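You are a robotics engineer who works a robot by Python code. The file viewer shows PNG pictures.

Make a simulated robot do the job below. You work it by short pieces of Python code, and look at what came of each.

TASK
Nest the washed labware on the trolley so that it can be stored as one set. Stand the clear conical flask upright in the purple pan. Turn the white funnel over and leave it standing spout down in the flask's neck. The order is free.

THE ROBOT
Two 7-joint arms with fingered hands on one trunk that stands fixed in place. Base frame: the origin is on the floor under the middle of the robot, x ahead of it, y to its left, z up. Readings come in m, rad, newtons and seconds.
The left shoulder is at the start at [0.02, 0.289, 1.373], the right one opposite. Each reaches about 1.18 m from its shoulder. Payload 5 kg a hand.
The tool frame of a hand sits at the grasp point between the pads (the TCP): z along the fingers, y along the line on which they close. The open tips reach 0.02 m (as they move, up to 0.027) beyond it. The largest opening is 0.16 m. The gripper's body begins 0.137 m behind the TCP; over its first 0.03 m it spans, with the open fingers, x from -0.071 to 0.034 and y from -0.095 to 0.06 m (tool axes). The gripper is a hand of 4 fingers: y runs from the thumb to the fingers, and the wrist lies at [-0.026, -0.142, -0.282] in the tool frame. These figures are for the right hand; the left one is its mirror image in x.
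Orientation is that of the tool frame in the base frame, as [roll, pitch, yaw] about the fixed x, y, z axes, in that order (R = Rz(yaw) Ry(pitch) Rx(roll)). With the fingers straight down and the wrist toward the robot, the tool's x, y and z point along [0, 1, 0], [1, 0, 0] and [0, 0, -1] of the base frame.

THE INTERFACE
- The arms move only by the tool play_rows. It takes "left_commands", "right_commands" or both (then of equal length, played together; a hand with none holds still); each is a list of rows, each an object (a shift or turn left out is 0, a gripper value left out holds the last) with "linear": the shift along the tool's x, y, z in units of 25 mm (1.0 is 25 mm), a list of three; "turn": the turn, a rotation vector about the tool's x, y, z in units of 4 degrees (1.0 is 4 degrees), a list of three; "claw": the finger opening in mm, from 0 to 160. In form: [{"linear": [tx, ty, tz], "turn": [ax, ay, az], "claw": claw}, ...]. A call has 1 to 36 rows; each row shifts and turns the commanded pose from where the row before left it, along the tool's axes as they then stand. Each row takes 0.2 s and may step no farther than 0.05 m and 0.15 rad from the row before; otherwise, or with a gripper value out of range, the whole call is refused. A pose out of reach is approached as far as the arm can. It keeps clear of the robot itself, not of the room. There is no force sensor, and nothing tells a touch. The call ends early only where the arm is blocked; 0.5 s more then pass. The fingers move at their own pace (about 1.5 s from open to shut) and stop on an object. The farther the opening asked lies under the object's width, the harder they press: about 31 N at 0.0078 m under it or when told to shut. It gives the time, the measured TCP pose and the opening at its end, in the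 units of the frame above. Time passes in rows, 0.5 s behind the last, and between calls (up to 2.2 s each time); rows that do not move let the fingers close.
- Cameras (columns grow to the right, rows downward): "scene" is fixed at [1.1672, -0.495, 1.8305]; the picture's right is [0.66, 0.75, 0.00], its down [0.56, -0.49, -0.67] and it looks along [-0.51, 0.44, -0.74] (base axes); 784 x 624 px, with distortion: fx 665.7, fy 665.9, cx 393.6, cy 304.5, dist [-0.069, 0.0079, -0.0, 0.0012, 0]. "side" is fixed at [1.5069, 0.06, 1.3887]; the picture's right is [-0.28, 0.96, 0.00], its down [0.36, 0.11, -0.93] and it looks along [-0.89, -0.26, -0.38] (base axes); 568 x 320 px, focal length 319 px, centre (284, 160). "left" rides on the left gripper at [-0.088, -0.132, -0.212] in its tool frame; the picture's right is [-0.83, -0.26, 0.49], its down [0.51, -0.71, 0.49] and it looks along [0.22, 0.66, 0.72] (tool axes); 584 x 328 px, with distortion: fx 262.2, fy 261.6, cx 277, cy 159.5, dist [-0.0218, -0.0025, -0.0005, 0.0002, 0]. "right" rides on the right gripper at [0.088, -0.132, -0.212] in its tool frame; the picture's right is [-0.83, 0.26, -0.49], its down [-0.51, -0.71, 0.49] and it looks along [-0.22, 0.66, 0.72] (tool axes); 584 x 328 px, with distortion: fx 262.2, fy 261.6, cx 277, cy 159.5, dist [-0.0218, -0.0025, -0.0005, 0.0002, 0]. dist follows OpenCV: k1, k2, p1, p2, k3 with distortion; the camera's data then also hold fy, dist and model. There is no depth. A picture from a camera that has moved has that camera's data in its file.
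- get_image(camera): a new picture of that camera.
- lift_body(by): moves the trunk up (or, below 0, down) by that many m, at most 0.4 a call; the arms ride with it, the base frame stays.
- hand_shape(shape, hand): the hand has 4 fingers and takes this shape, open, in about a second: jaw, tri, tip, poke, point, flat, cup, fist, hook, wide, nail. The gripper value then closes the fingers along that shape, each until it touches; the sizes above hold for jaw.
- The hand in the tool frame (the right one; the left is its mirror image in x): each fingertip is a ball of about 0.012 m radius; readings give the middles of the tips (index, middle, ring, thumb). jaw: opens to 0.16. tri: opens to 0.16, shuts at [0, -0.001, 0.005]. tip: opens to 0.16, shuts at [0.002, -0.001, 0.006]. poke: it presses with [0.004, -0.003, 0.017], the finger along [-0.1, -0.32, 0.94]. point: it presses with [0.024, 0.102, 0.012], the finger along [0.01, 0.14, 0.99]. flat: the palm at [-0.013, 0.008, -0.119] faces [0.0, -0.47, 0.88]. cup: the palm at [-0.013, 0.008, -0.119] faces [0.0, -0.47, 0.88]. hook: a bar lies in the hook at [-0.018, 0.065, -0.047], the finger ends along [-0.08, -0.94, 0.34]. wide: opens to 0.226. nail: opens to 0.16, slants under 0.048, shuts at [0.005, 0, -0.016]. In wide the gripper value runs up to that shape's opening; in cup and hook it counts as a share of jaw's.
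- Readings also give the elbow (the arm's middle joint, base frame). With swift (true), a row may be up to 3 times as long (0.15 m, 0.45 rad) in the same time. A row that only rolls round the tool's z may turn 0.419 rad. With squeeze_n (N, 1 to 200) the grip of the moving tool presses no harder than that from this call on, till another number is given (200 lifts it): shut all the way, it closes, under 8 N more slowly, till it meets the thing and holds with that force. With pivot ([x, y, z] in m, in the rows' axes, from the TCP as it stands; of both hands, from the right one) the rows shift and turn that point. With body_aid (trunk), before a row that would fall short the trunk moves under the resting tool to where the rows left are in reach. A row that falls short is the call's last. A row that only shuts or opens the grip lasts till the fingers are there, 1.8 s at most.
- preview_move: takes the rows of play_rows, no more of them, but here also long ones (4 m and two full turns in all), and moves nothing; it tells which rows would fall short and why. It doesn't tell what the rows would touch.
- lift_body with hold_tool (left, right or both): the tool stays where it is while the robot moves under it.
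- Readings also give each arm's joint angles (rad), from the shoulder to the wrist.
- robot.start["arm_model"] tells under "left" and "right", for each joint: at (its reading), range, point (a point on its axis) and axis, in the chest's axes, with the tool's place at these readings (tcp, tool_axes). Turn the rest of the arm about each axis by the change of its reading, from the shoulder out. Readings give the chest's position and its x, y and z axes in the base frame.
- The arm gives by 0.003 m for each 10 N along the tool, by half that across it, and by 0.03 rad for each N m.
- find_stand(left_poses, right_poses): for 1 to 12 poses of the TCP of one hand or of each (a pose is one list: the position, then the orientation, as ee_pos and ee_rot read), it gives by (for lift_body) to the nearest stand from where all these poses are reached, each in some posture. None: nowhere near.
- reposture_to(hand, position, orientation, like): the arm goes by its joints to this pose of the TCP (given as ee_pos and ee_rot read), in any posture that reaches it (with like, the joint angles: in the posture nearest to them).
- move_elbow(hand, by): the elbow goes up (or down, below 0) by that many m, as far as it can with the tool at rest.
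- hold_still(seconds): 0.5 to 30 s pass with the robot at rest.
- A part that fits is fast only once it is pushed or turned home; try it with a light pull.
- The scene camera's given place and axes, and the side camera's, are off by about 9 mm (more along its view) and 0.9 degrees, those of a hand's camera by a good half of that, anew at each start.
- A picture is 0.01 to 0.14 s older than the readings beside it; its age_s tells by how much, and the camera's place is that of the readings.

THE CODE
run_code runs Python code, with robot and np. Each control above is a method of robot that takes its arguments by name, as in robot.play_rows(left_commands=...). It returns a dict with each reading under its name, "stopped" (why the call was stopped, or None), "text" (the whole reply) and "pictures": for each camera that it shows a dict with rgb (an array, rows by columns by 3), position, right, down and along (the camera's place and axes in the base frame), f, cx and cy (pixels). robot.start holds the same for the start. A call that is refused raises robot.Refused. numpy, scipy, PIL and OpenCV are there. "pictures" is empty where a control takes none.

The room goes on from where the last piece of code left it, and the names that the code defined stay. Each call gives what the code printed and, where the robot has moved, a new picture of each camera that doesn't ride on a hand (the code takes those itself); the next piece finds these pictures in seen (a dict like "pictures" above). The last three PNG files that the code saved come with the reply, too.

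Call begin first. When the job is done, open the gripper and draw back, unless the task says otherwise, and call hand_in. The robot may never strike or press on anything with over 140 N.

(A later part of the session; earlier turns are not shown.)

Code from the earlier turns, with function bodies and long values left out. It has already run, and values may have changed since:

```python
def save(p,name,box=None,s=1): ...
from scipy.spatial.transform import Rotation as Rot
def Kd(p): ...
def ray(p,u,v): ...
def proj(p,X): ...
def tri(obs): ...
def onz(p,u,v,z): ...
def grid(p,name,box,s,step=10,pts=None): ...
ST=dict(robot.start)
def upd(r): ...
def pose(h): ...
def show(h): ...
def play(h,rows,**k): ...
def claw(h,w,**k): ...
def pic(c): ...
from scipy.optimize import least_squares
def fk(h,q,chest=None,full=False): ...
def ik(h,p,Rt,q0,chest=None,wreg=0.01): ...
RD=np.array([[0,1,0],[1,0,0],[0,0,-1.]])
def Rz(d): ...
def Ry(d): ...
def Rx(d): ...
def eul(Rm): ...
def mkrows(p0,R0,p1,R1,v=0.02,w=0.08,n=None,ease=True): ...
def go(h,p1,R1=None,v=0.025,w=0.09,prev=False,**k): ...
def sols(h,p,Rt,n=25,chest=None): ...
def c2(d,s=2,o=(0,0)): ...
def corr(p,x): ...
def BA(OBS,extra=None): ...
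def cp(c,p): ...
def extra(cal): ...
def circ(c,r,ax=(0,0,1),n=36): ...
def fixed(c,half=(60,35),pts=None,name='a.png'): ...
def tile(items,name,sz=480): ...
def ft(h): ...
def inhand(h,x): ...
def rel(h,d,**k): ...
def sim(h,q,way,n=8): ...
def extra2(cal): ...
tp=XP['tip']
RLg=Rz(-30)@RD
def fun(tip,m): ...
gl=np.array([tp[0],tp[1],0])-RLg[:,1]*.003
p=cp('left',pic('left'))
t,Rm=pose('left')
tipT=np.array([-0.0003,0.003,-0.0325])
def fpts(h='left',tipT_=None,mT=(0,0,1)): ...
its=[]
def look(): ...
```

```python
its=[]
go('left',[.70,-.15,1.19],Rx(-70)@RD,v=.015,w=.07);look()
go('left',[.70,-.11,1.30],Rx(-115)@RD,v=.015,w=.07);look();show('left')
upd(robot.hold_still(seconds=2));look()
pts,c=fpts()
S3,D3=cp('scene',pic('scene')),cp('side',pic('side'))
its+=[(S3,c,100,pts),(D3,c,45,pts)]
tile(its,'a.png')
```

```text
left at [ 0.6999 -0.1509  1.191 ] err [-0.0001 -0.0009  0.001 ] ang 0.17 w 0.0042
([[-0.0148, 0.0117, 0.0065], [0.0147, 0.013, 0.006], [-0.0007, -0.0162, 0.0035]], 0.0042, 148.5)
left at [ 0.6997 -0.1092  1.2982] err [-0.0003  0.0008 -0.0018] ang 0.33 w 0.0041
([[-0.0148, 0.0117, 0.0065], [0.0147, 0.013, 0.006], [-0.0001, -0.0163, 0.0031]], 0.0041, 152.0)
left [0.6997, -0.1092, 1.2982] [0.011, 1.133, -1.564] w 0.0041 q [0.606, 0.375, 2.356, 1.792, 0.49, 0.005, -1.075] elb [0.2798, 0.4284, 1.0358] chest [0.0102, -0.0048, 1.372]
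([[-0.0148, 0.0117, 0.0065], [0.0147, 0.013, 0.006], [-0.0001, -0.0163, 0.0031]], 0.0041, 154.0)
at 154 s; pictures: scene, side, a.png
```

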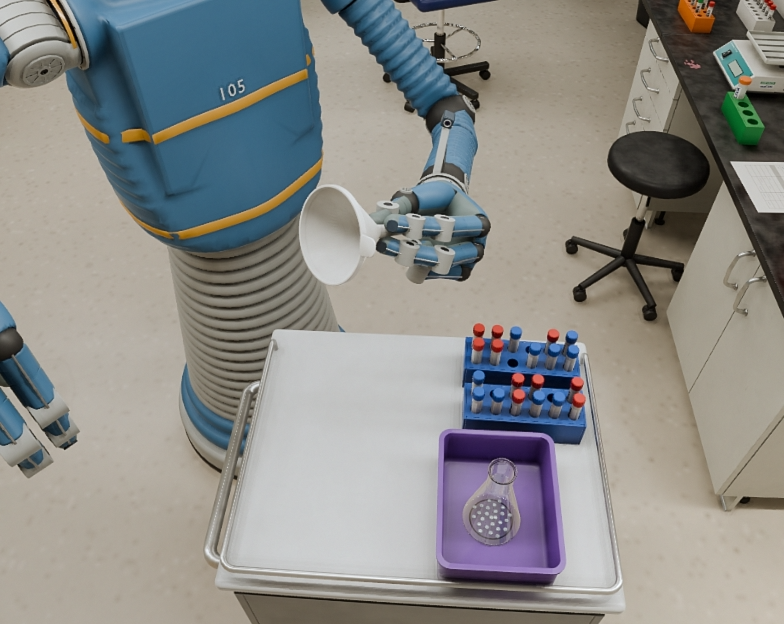

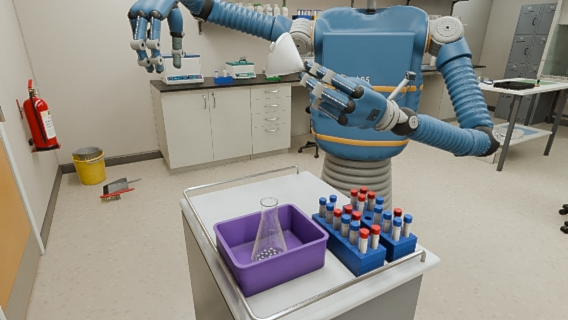

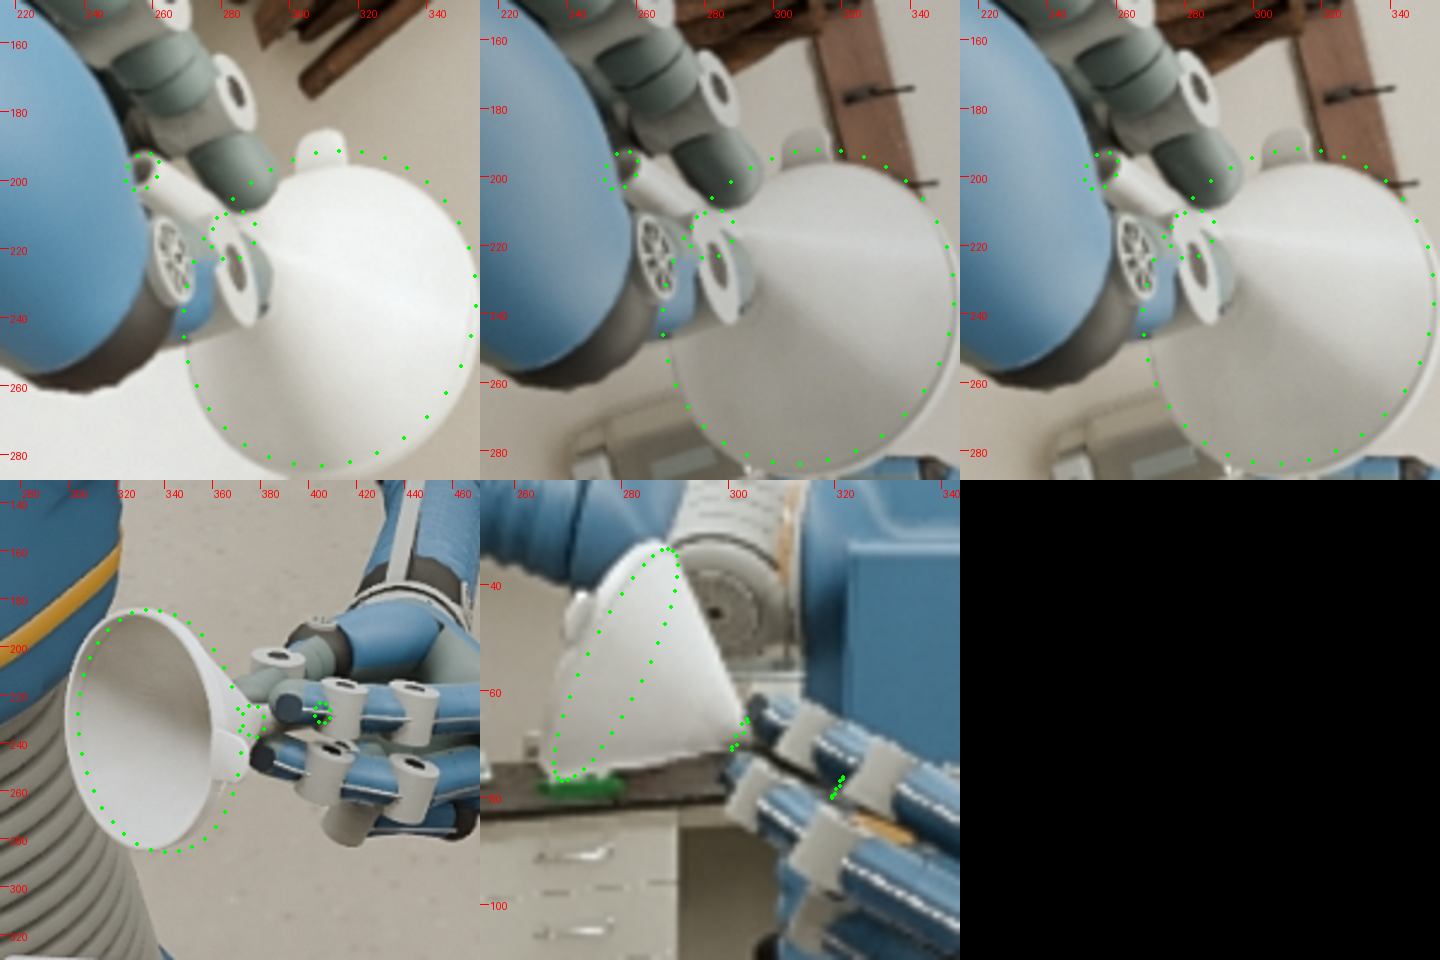

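```python
tL,RL=pose('left');m0=RL[:,2];rc0=tL+RL@(tipT+[0,0,.118])
RRg=Rx(65)@RD@Rz(25)
print(rc0,m0,RRg[:,2])
claw('right',160)
pre=rc0+m0*.13
sim('right',np.array(ST['right_joint angles']),[(pre+[0,-.08,0],RRg),(rc0,RRg),(rc0+m0*.1,RRg),([.76,-.32,1.32],RD),([.949,-.135,1.24],RD)])
go('right',pre+[0,-.08,0],RRg,prev=True)
go('right',pre+[0,-.08,0],RRg);show('right')
go('right',pre,RRg,v=.015);show('right');print(ft('right'))
pR=pic('right');pts,c=fpts()
grid(cp('right',pR),'r.png',(120,120,360,328),5,pts=pts)
```

```text
[ 0.7024 -0.1866  1.3346] [-0.0029 -0.9053  0.4248] [ 0.      0.9063 -0.4226]
   [ 2.31  1.24  1.    1.57 -0.76 -0.92  0.91] margin 0.44 err 0.0 elb [ 0.16 -0.71  1.48]
   [ 2.31  1.03  0.88  1.86 -0.96 -0.5   1.3 ] margin 0.65 err 0.0 elb [ 0.22 -0.66  1.53]
   [ 2.33  1.15  0.95  1.75 -0.85 -0.72  1.11] margin 0.64 err 0.0 elb [ 0.19 -0.69  1.5 ]
   [ 2.44  0.71  0.81  1.63 -1.4  -0.96  0.79] margin 0.52 err 0.0 elb [ 0.27 -0.57  1.63]
   [ 2.    0.17  0.94  0.86 -1.28 -0.93  0.66] margin 0.57 err 0.0 elb [ 0.43 -0.34  1.54]
every row is in reach
right fingertips at the last pose, as now bent (base frame): [[0.79, -0.389, 1.363], [0.779, -0.401, 1.338], [0.673, -0.478, 1.392], [0.618, -0.365, 1.422]]
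right at [ 0.703  -0.3867  1.3883] err [ 0.0009 -0.0024 -0.0015] ang 0.13 w 0.1518
right [0.703, -0.3867, 1.3883] [-2.404, -0.962, 0.734] w 0.1518 q [2.335, 1.258, 0.997, 1.597, -0.778, -0.92, 0.92] elb [0.1513, -0.703, 1.473] chest [0.0101, -0.0034, 1.3738]
right at [ 0.7013 -0.3018  1.3894] err [-0.0008  0.0025 -0.0004] ang 0.13 w 0.1518
right [0.7013, -0.3018, 1.3894] [-2.404, -0.962, 0.734] w 0.1518 q [2.36, 1.19, 0.97, 1.731, -0.848, -0.787, 1.093] elb [0.1688, -0.6923, 1.4959] chest [0.0094, -0.003, 1.3725]
([[0.0152, 0.0898, 0.0061], [-0.0152, 0.0916, 0.0061], [0.0004, -0.0931, 0.0025]], 0.1518, 167.6)
at 168 s; pictures: scene, side, r.png
```

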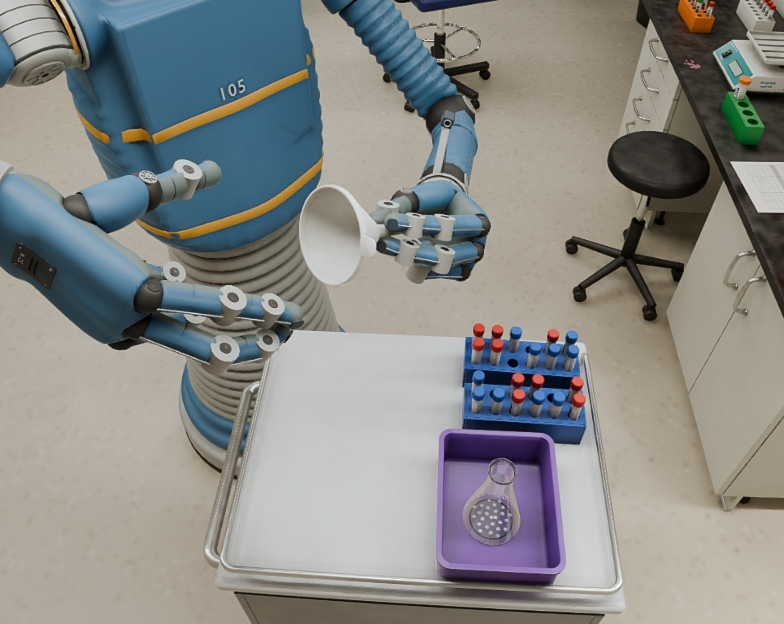

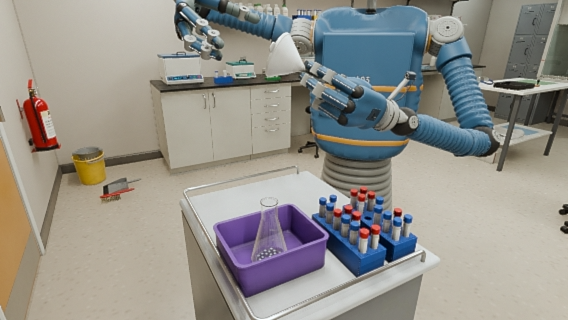

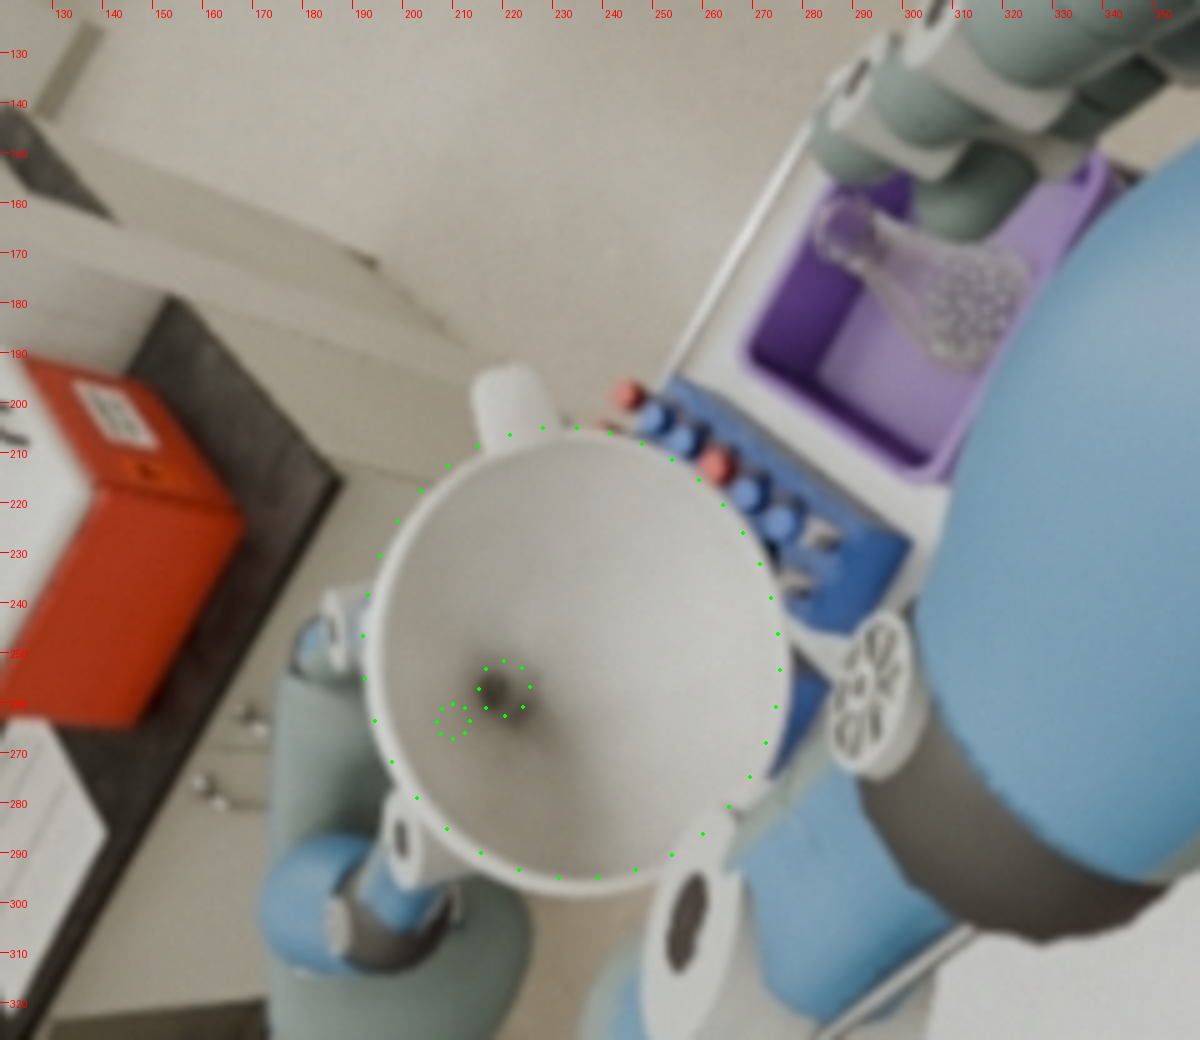

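```python
pL=pic('left');pS=pic('scene');pD=pic('side')
grid(cp('scene',pS),'a.png',(280,170,400,300),8)
grid(cp('left',pL),'l.png',(240,170,370,300),8)
```

```text
at 170 s; pictures: a.png, l.png
```

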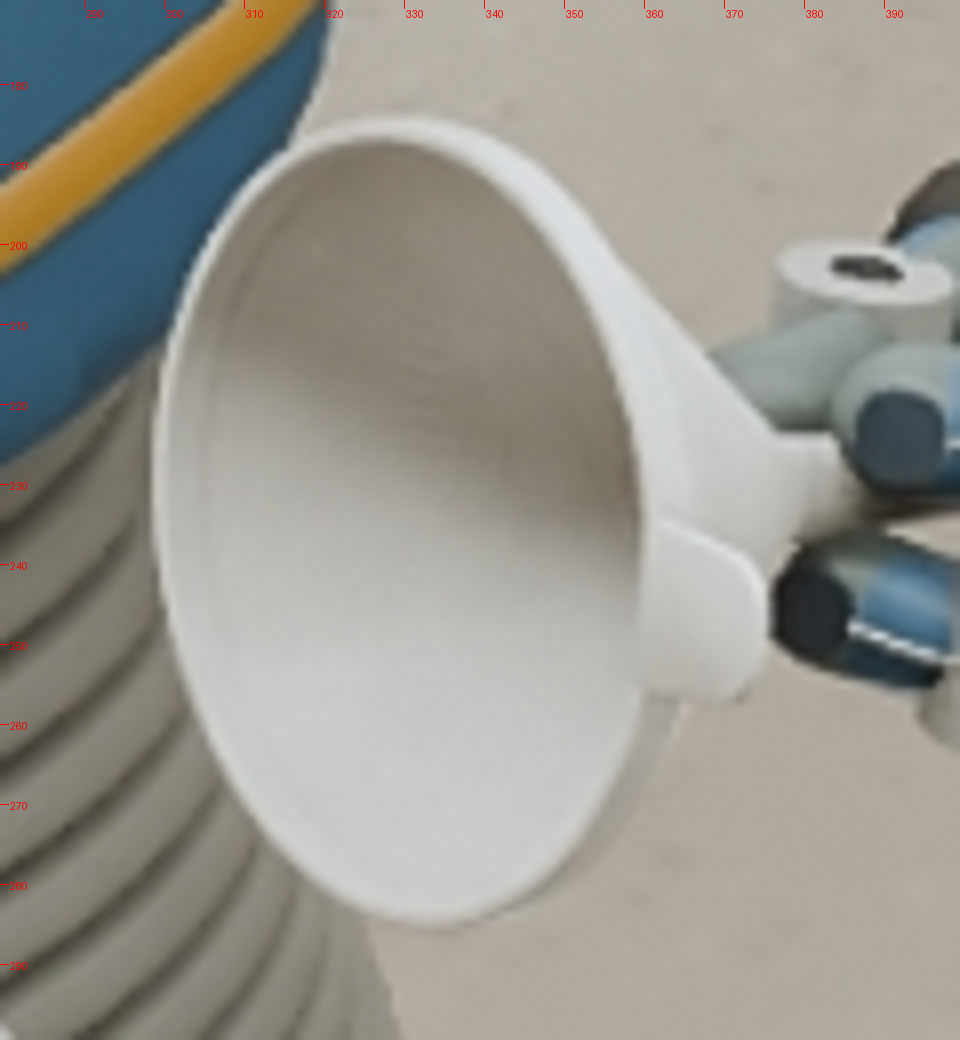

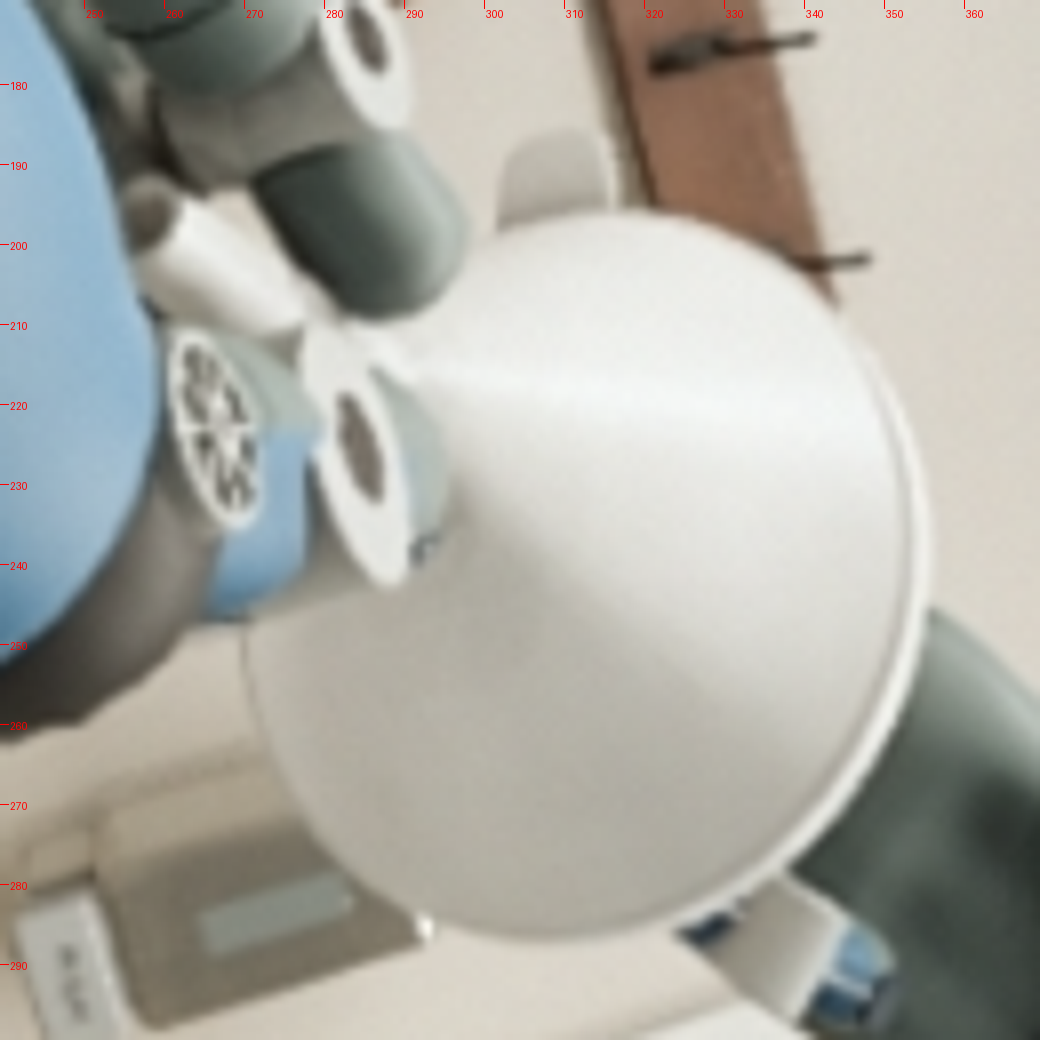

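```python
def px(l,s,o): return (np.array(l,float)+.5)/s-.5+np.array(o)
def cdist(p,C,uv):
    Q=proj(p,C);A=Q;B=np.roll(Q,-1,0);out=[]
    cen=Q.mean(0)
    for x in uv:
        d=B-A;t=np.clip(((x-A)*d).sum(1)/(d*d).sum(1),0,1);N=A+d*t[:,None];e=np.linalg.norm(N-x,axis=1);i=e.argmin()
        out.append(e[i]*np.sign(np.linalg.norm(x-cen)-np.linalg.norm(N[i]-cen)))
    return np.array(out)
cR,cS,cL=cp('right',pR),cp('scene',pS),cp('left',pL)
sets=[(cR,0,0,px([(372,580),(400,515),(440,470),(590,427),(680,452),(745,515),(785,610),(793,680),(782,745),(640,890),(580,898),(500,885),(363,650)],5,(120,120)),1),
(cS,0,0,px([(153,480),(160,360),(200,260),(260,172),(320,130),(165,600),(215,770),(290,880),(370,918)],8,(280,170)),.6),
(cS,-.002,0,px([(400,140),(480,175),(560,265),(620,400),(640,520),(635,680),(590,800),(510,885)],8,(280,170)),.6),
(cL,0,0,px([(930,540),(915,440),(920,650),(880,750),(800,860),(700,915)],8,(240,170)),1),
(cL,0,-.007,px([(620,210),(520,226),(245,660),(275,770),(340,880)],8,(240,170)),1)]
tipuv=px([(152,213)],8,(240,170))[0]
def f(z,pr=False):
    c=z[:3];m=Rot.from_rotvec([z[3],0,z[4]]).apply(m0);r=z[5];res=[]
    for p,dr,dz,uv,w in sets:
        e=cdist(p,circ(c+m*dz,r+dr,m,120),uv);res.append(e*w)
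        if pr:print(np.round(e,1))
    e=proj(cL,c-m*.120)[0]-tipuv;res.append(e)
    if pr:print(e)
    return np.concatenate(res)
s=least_squares(f,np.r_[rc0,0,0,.0575],x_scale=.01);f(s.x,True)
rc=s.x[:3];m1=Rot.from_rotvec([s.x[3],0,s.x[4]]).apply(m0);print(rc,m1,s.x[5],np.degrees(s.x[3:5]),rc-rc0)
tL,RL=pose('left');print('tip in left tool',RL.T@(rc-m1*.12-tL),RL.T@m1)
```

```text
[ 1.4  1.8  1.6 -0.7 -0.2 -0.7 -1.1 -0.5 -0.1 -0.  -0.1  0.9  0.8]
[ 0.6  1.2  0.  -0.6 -1.2  0.3  0.9  1.5  0.2]
[-2.7 -2.8 -2.2 -1.1 -0.5  0.7  0.7  0.2]
[-0.9 -0.7 -0.4 -0.2  0.7 -0.4]
[-0.5 -0.4 -0.6 -0.3  1.6]
[0.1737 0.0974]
[ 0.6983 -0.1941  1.3384] [-0.0826 -0.9029  0.4218] 0.05806088477983256 [ 0.1942 -5.0445] [-0.0042 -0.0075  0.0038]
tip in left tool [-0.0007  0.0083 -0.0257] [ 0.0015 -0.0797  0.9968]
at 170 s; pictures: none, as the robot has not moved
```

```python
def align(Rm,z):
    a=np.cross(Rm[:,2],z);return Rot.from_rotvec(a/np.linalg.norm(a)*np.arcsin(np.linalg.norm(a))).as_matrix()@Rm
m1=Rot.from_rotvec([0,0,np.radians(-4)]).apply(m0)
RR1=align(RRg,-m1)
go('right',rc+m1*.045,RR1,v=.012);show('right')
pR2=pic('right');t,Rm=pose('right');print('rim in tool',Rm.T@(rc-t),Rm.T@m1)
pts=circ(rc,.058,m1);tipsR2=np.array(ST['right_fingertips'])@Rm.T+t
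grid(cp('right',pR2),'r.png',(160,120,360,328),5,pts=pts)
grid(cp('scene',pic('scene')),'a.png',(200,130,420,340),5,pts=np.r_[pts,tipsR2])
```

```text
right at [ 0.6944 -0.2349  1.356 ] err [-0.0009 -0.0002 -0.0015] ang 0.28 w 0.1518
right [0.6944, -0.2349, 1.356] [-2.444, -0.984, 0.713] w 0.1518 q [2.409, 1.143, 0.859, 1.913, -1.052, -0.562, 1.361] elb [0.1774, -0.6848, 1.516] chest [0.0093, -0.0026, 1.3728]
rim in tool [0.0018 0.0004 0.0446] [-0.0009 -0.0035 -1.    ]
at 176 s; pictures: scene, side, r.png, a.png
```

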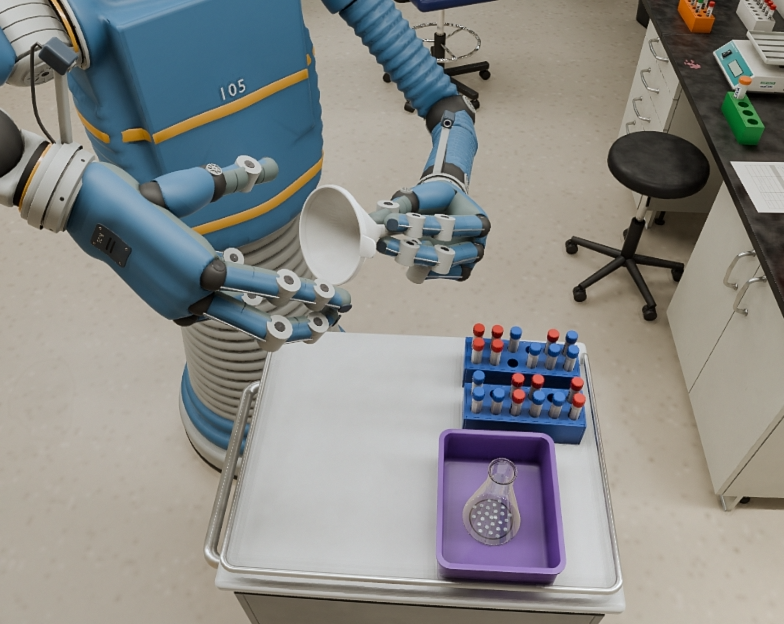

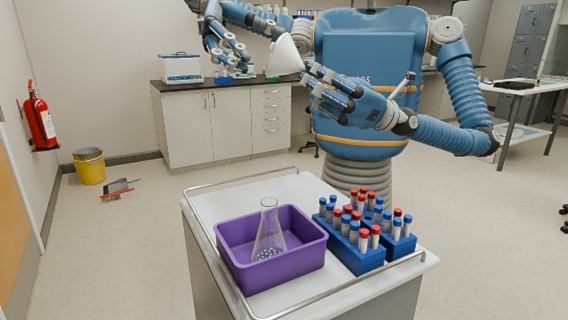

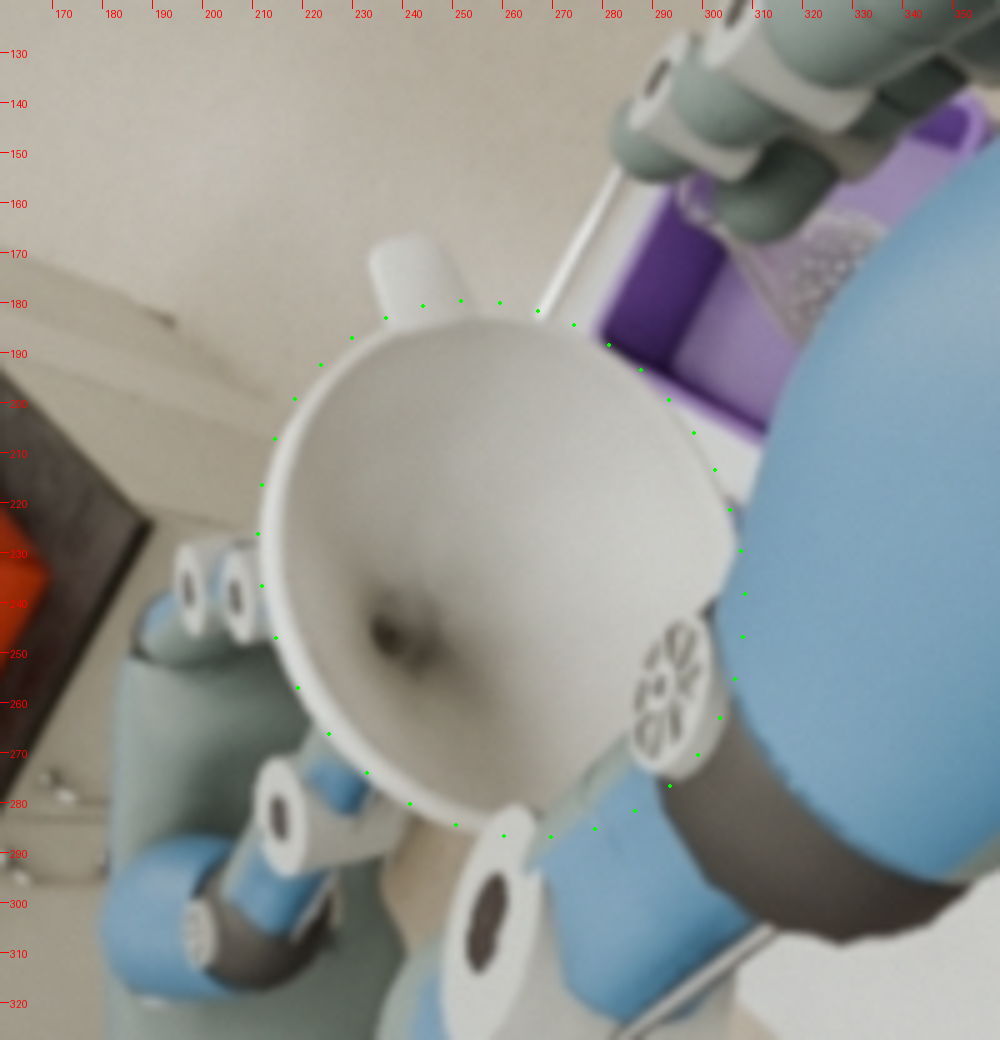

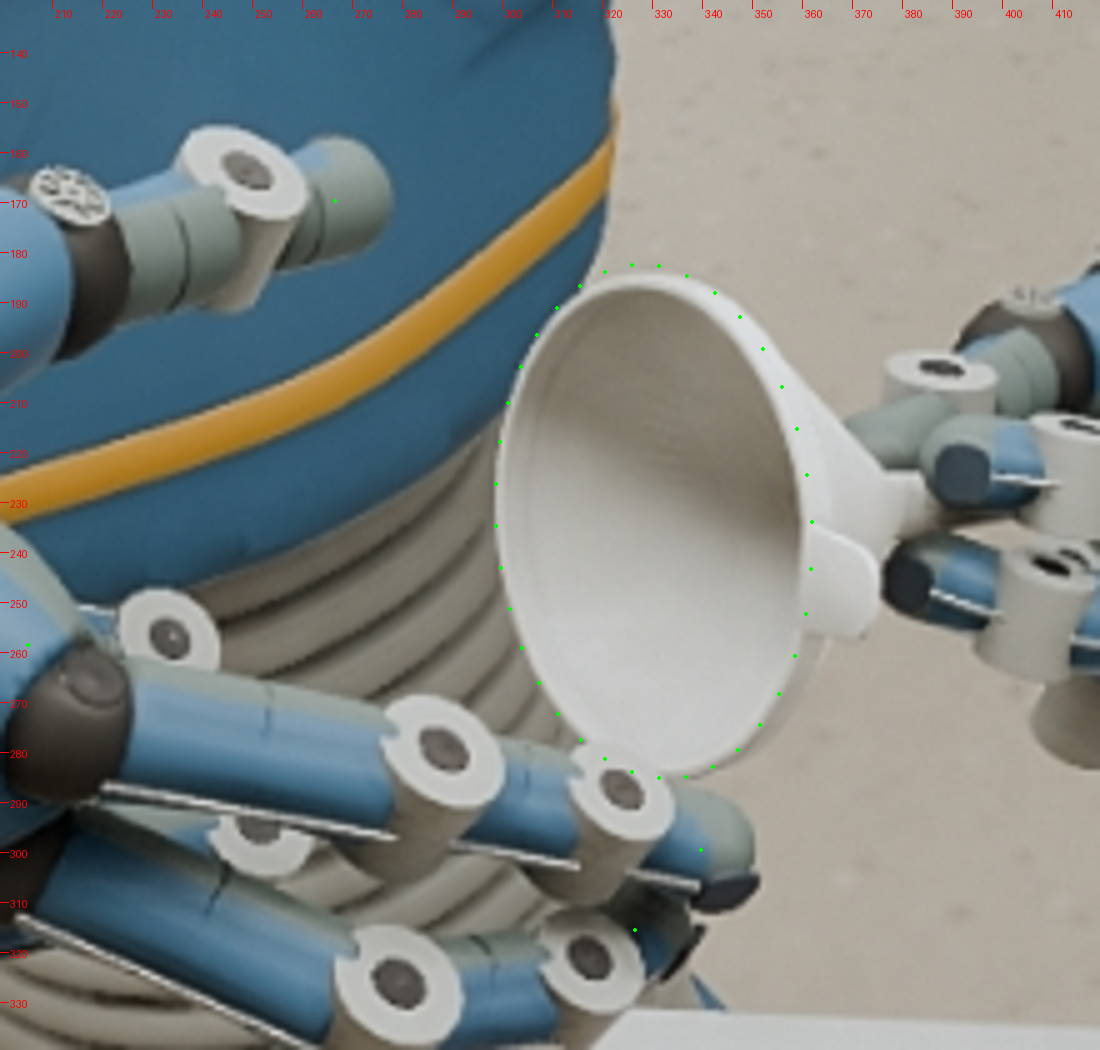

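```python
go('right',rc,RR1,v=.008)
claw('right',132,squeeze_n=5);print(ft('right'))
pR3=pic('right');t,Rm=pose('right');print('rim in tool',Rm.T@(rc-t),Rm.T@m1)
tipsR2=np.array(ST['right_fingertips'])@Rm.T+t
grid(cp('right',pR3),'r.png',(190,110,380,328),4,pts=np.r_[pts,tipsR2])
grid(cp('left',pic('left')),'l.png',(220,150,420,328),5,pts=np.r_[pts,tipsR2])
_=fixed(rc,(95,45),np.r_[pts,tipsR2])
```

```text
right at [ 0.6979 -0.1951  1.34  ] err [-0.0004 -0.001   0.0016] ang 0.25 w 0.1518
([[0.0158, 0.0771, 0.0063], [-0.0162, 0.0787, 0.0059], [-0.0001, -0.0795, 0.0054]], 0.1316, 181.2)
rim in tool [-0.001   0.0009  0.0016] [ 0.0041  0.0005 -1.    ]
at 181 s; pictures: scene, side, r.png, l.png, a.png
```

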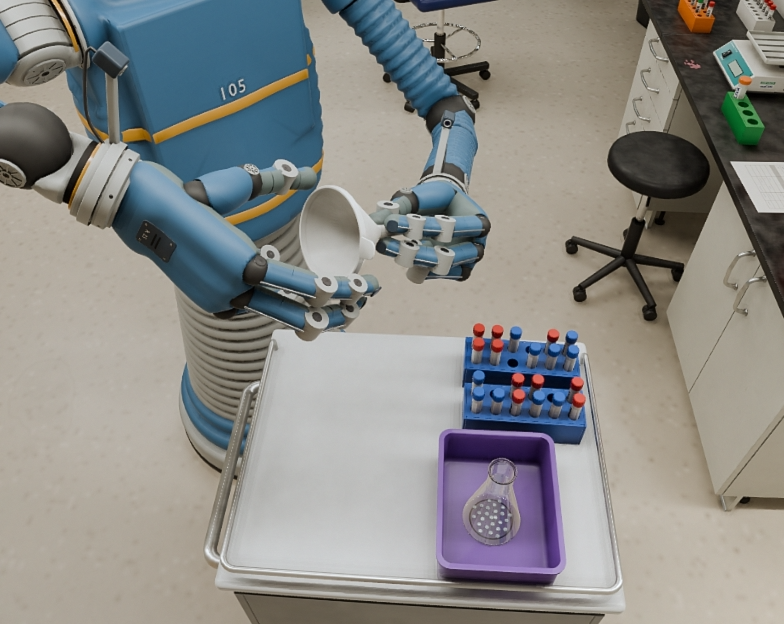

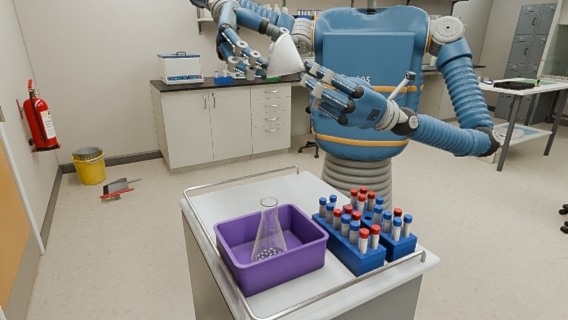

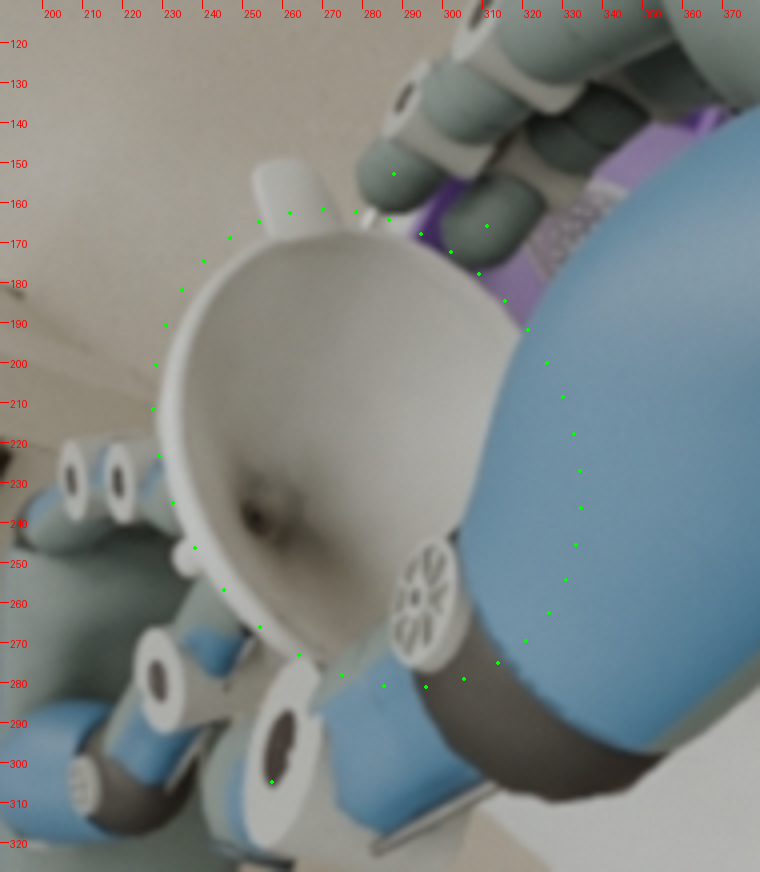

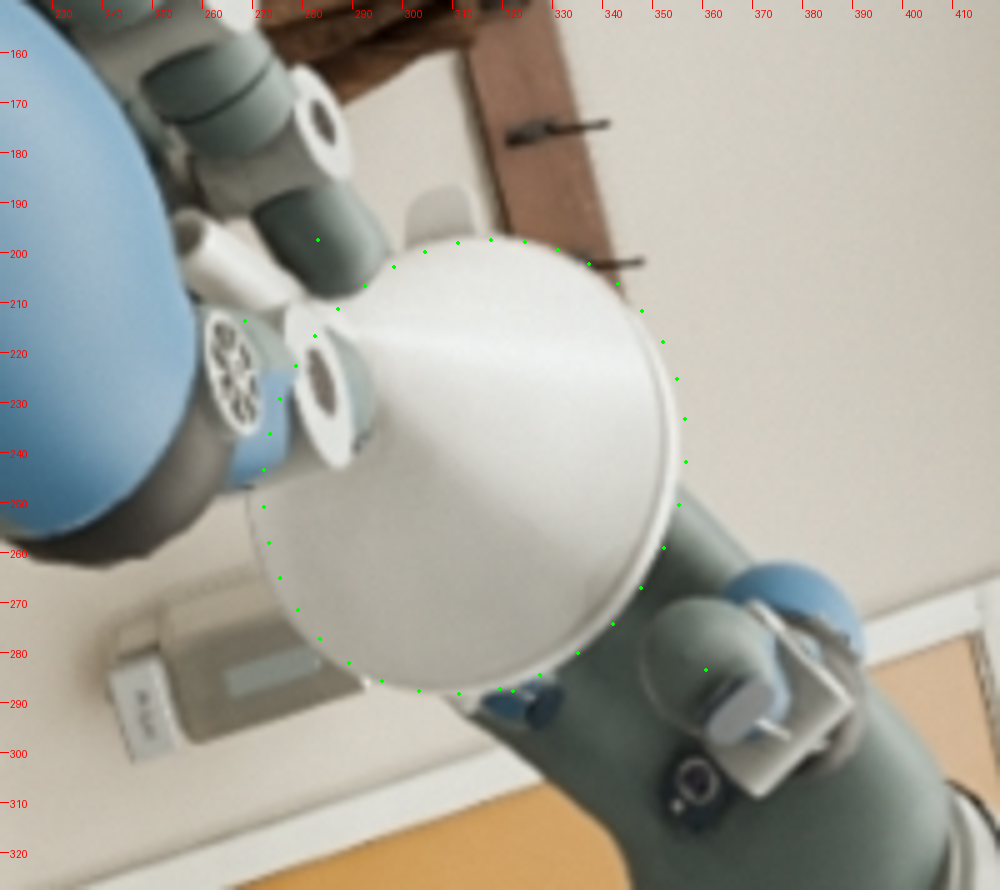

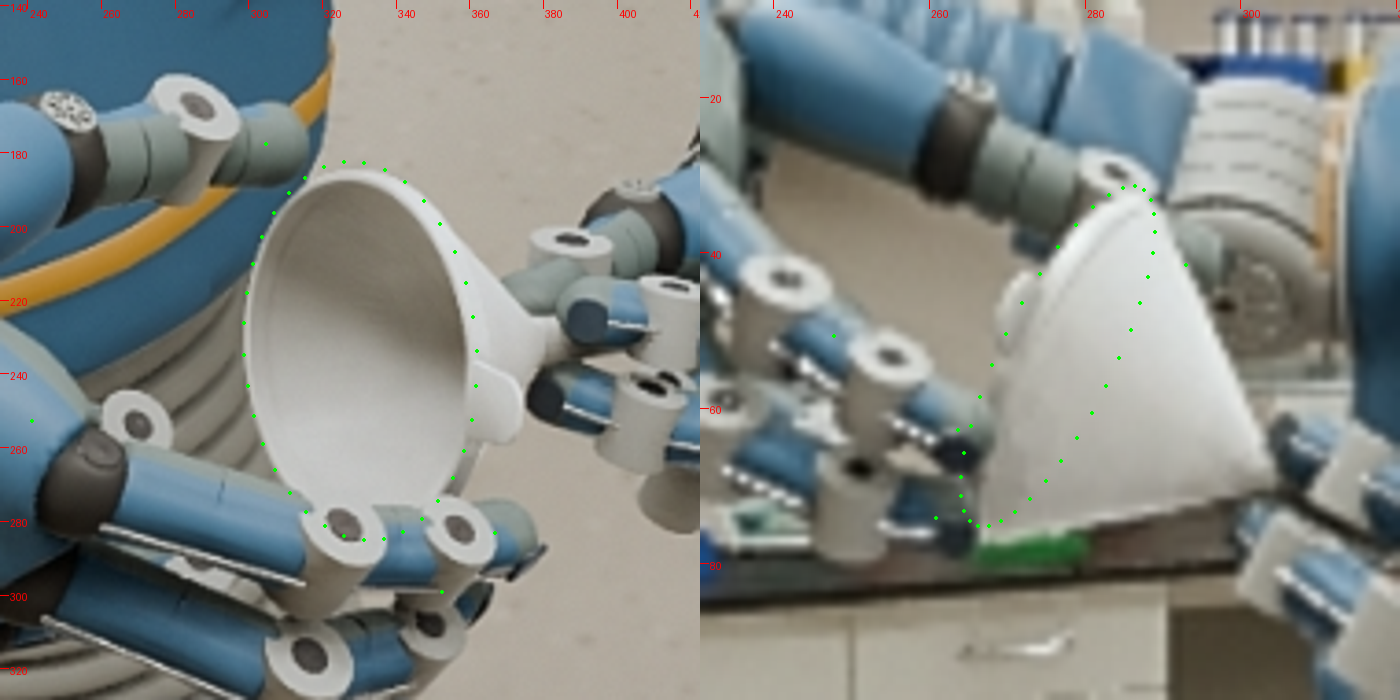

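```python
cR3=cp('right',pR3);t,Rm=pR3['tool']
far=px([(300,236),(350,230),(420,245),(470,277),(515,322)],4,(190,110))
near=px([(160,410),(168,350),(195,290),(170,500),(205,575),(270,650)],4,(190,110))
inner=px([(187,370),(183,430),(195,500),(230,570),(290,640)],4,(190,110))
for r in(.0565,.0575,.0585):
    def f(z,pr=False):
        c=t+Rm@z[:3];m=Rm@np.array([z[3],z[4],-1]);m/=np.linalg.norm(m)
        res=[cdist(cR3,circ(c,r,m,120),far),cdist(cR3,circ(c-m*.006,r,m,120),near),cdist(cR3,circ(c,r-.002,m,120),inner),z[3:5]/.02]
        return np.concatenate(res)
    s=least_squares(f,np.zeros(5),x_scale=.01);print(r,s.x,np.round(s.fun,1))
# relative to fingertips, from the scene picture
```

```text
0.0565 [-0.0041 -0.0018  0.0009 -0.0049  0.0104] [-1.5 -0.7  0.4  0.2  0.1  0.1  0.9  2.1  0.2 -0.2  0.  -1.  -0.8 -0.3 -0.4  0.5 -0.2  0.5]
0.0575 [-0.0057  0.0003  0.0043 -0.005   0.0109] [-1.5 -0.7  0.4  0.2  0.1  0.1  0.9  2.1  0.3 -0.1  0.  -1.  -0.8 -0.3 -0.4  0.4 -0.3  0.5]
0.0585 [-0.0073  0.0025  0.0078 -0.0051  0.0114] [-1.5 -0.7  0.4  0.2  0.1  0.1  0.9  2.1  0.3 -0.1  0.1 -1.1 -0.9 -0.3 -0.4  0.4 -0.3  0.6]
at 181 s; pictures: none, as the robot has not moved
```

```python
play('right',[{'linear':[-.003/.025,-.001/.025,.003/.025]}])
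its=[]
for w,sq in((122,4),(100,4)):
    claw('right',w,squeeze_n=sq);print(ft('right'),ft('left'))
    its.append((cp('right',pic('right')),rc,100,None))
its+=[(cp('left',pic('left')),rc,80,None),(cp('scene',pic('scene')),rc,90,None),(cp('side',pic('side')),rc,40,None)]
tile(its,'a.png');show('right');show('left')
```

```text
([[0.0155, 0.0722, 0.007], [-0.0152, 0.0738, 0.0059], [-0.0004, -0.0738, 0.0047]], 0.1225, 182.7) ([[-0.0148, 0.0132, 0.0054], [0.0158, 0.0128, 0.0061], [0.0004, -0.0163, 0.0038]], 0.0057, 182.7)
([[0.0163, 0.0659, 0.0069], [-0.0143, 0.0658, 0.0059], [0.0006, -0.0676, 0.005]], 0.1086, 184.2) ([[-0.0148, 0.0132, 0.0054], [0.0158, 0.0128, 0.0061], [0.0004, -0.0163, 0.0038]], 0.0057, 184.2)
right [0.6975, -0.1942, 1.3383] [-2.441, -0.986, 0.703] w 0.1086 q [2.423, 1.056, 0.784, 1.96, -1.131, -0.438, 1.492] elb [0.1943, -0.6672, 1.5405] chest [0.0096, -0.0032, 1.3724]
left [0.6997, -0.1093, 1.2981] [0.011, 1.131, -1.567] w 0.0057 q [0.606, 0.372, 2.354, 1.792, 0.489, 0.007, -1.075] elb [0.281, 0.4271, 1.0371] chest [0.0096, -0.0032, 1.3724]
at 184 s; pictures: scene, side, a.png
```

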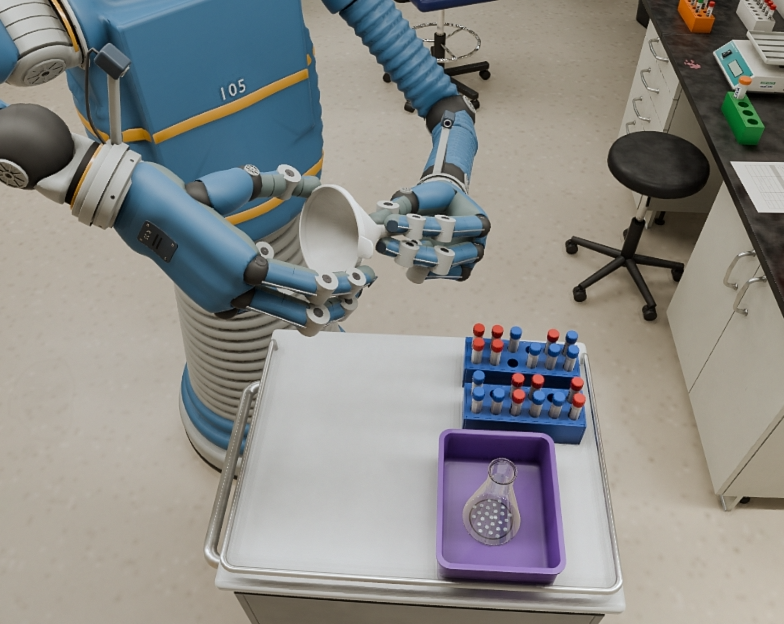

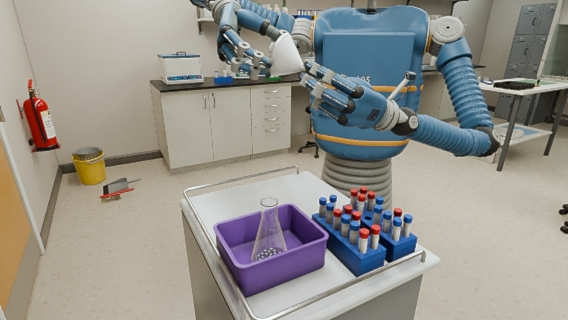

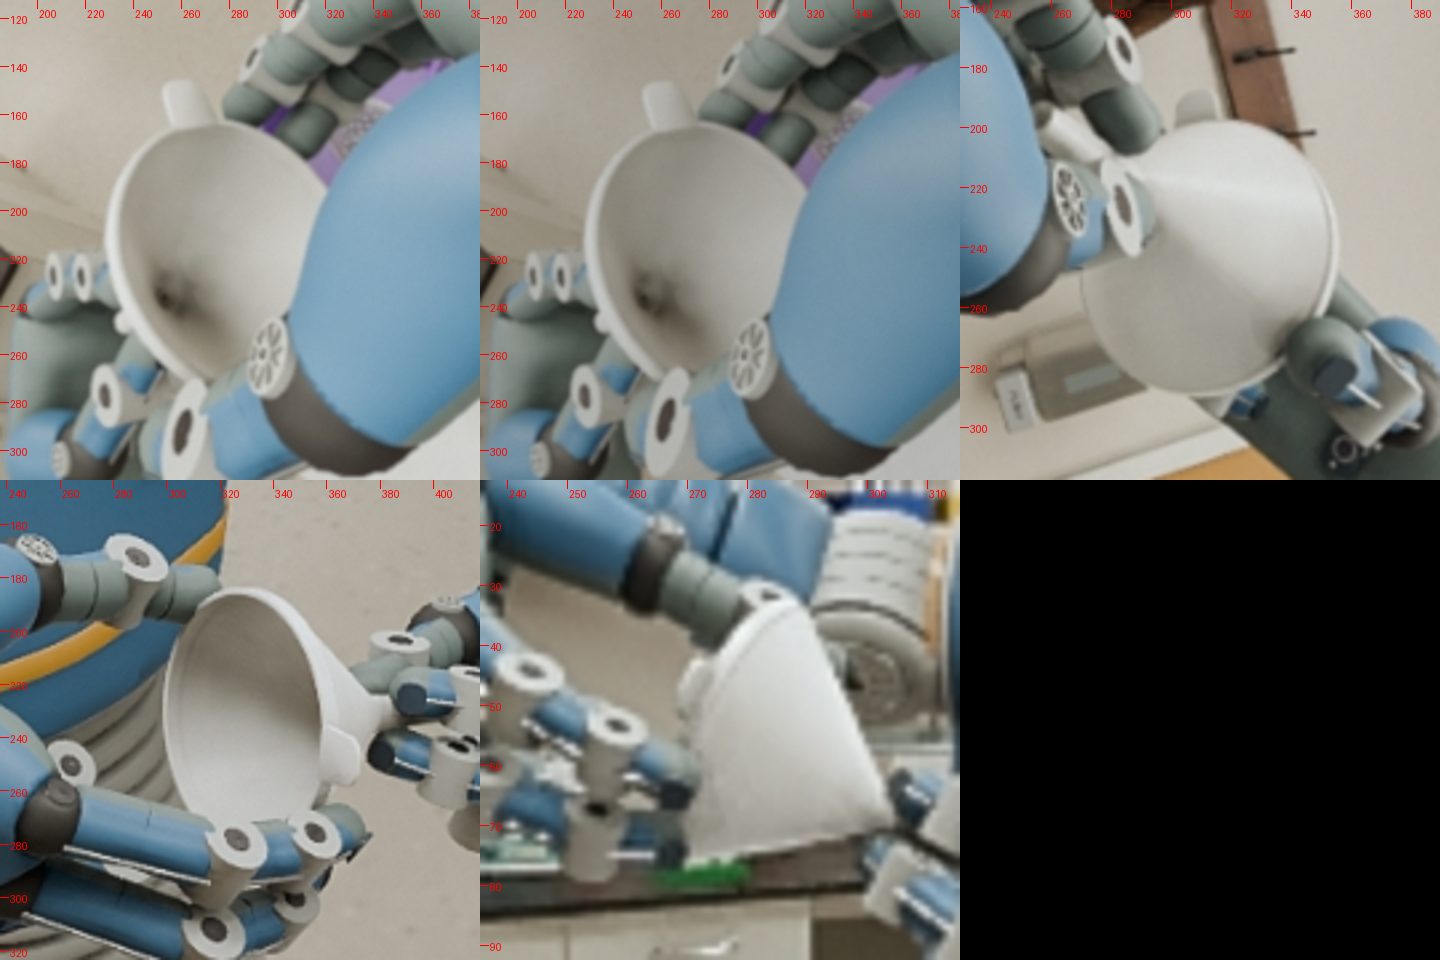

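```python
its=[]
claw('right',90,squeeze_n=10);print(ft('right'),ft('left'))
its+=[(cp('right',pic('right')),rc,100,None),(cp('left',pic('left')),rc,80,None),(cp('scene',pic('scene')),rc,90,None)]
claw('left',16);print(ft('right'),ft('left'))
upd(robot.hold_still(seconds=1))
its+=[(cp('right',pic('right')),rc,100,None),(cp('left',pic('left')),rc,80,None),(cp('scene',pic('scene')),rc,90,None)]
tile(its,'a.png');print(ft('right'))
```

```text
([[0.0146, 0.0644, 0.0054], [-0.0167, 0.0646, 0.0058], [0.0003, -0.0666, 0.0048]], 0.1034, 185.0) ([[-0.0149, 0.0115, 0.006], [0.0158, 0.0128, 0.0061], [0.0004, -0.0163, 0.0038]], 0.0057, 185.0)
([[0.0146, 0.0644, 0.0054], [-0.0167, 0.0646, 0.0058], [0.0003, -0.0666, 0.0048]], 0.1032, 186.5) ([[-0.0155, 0.0202, 0.0055], [0.015, 0.0197, 0.0059], [0.0005, -0.0211, 0.004]], 0.0175, 186.5)
([[0.0146, 0.0644, 0.0054], [-0.0167, 0.0646, 0.0058], [0.0003, -0.0666, 0.0048]], 0.1032, 187.5)
at 187 s; pictures: scene, side, a.png
```

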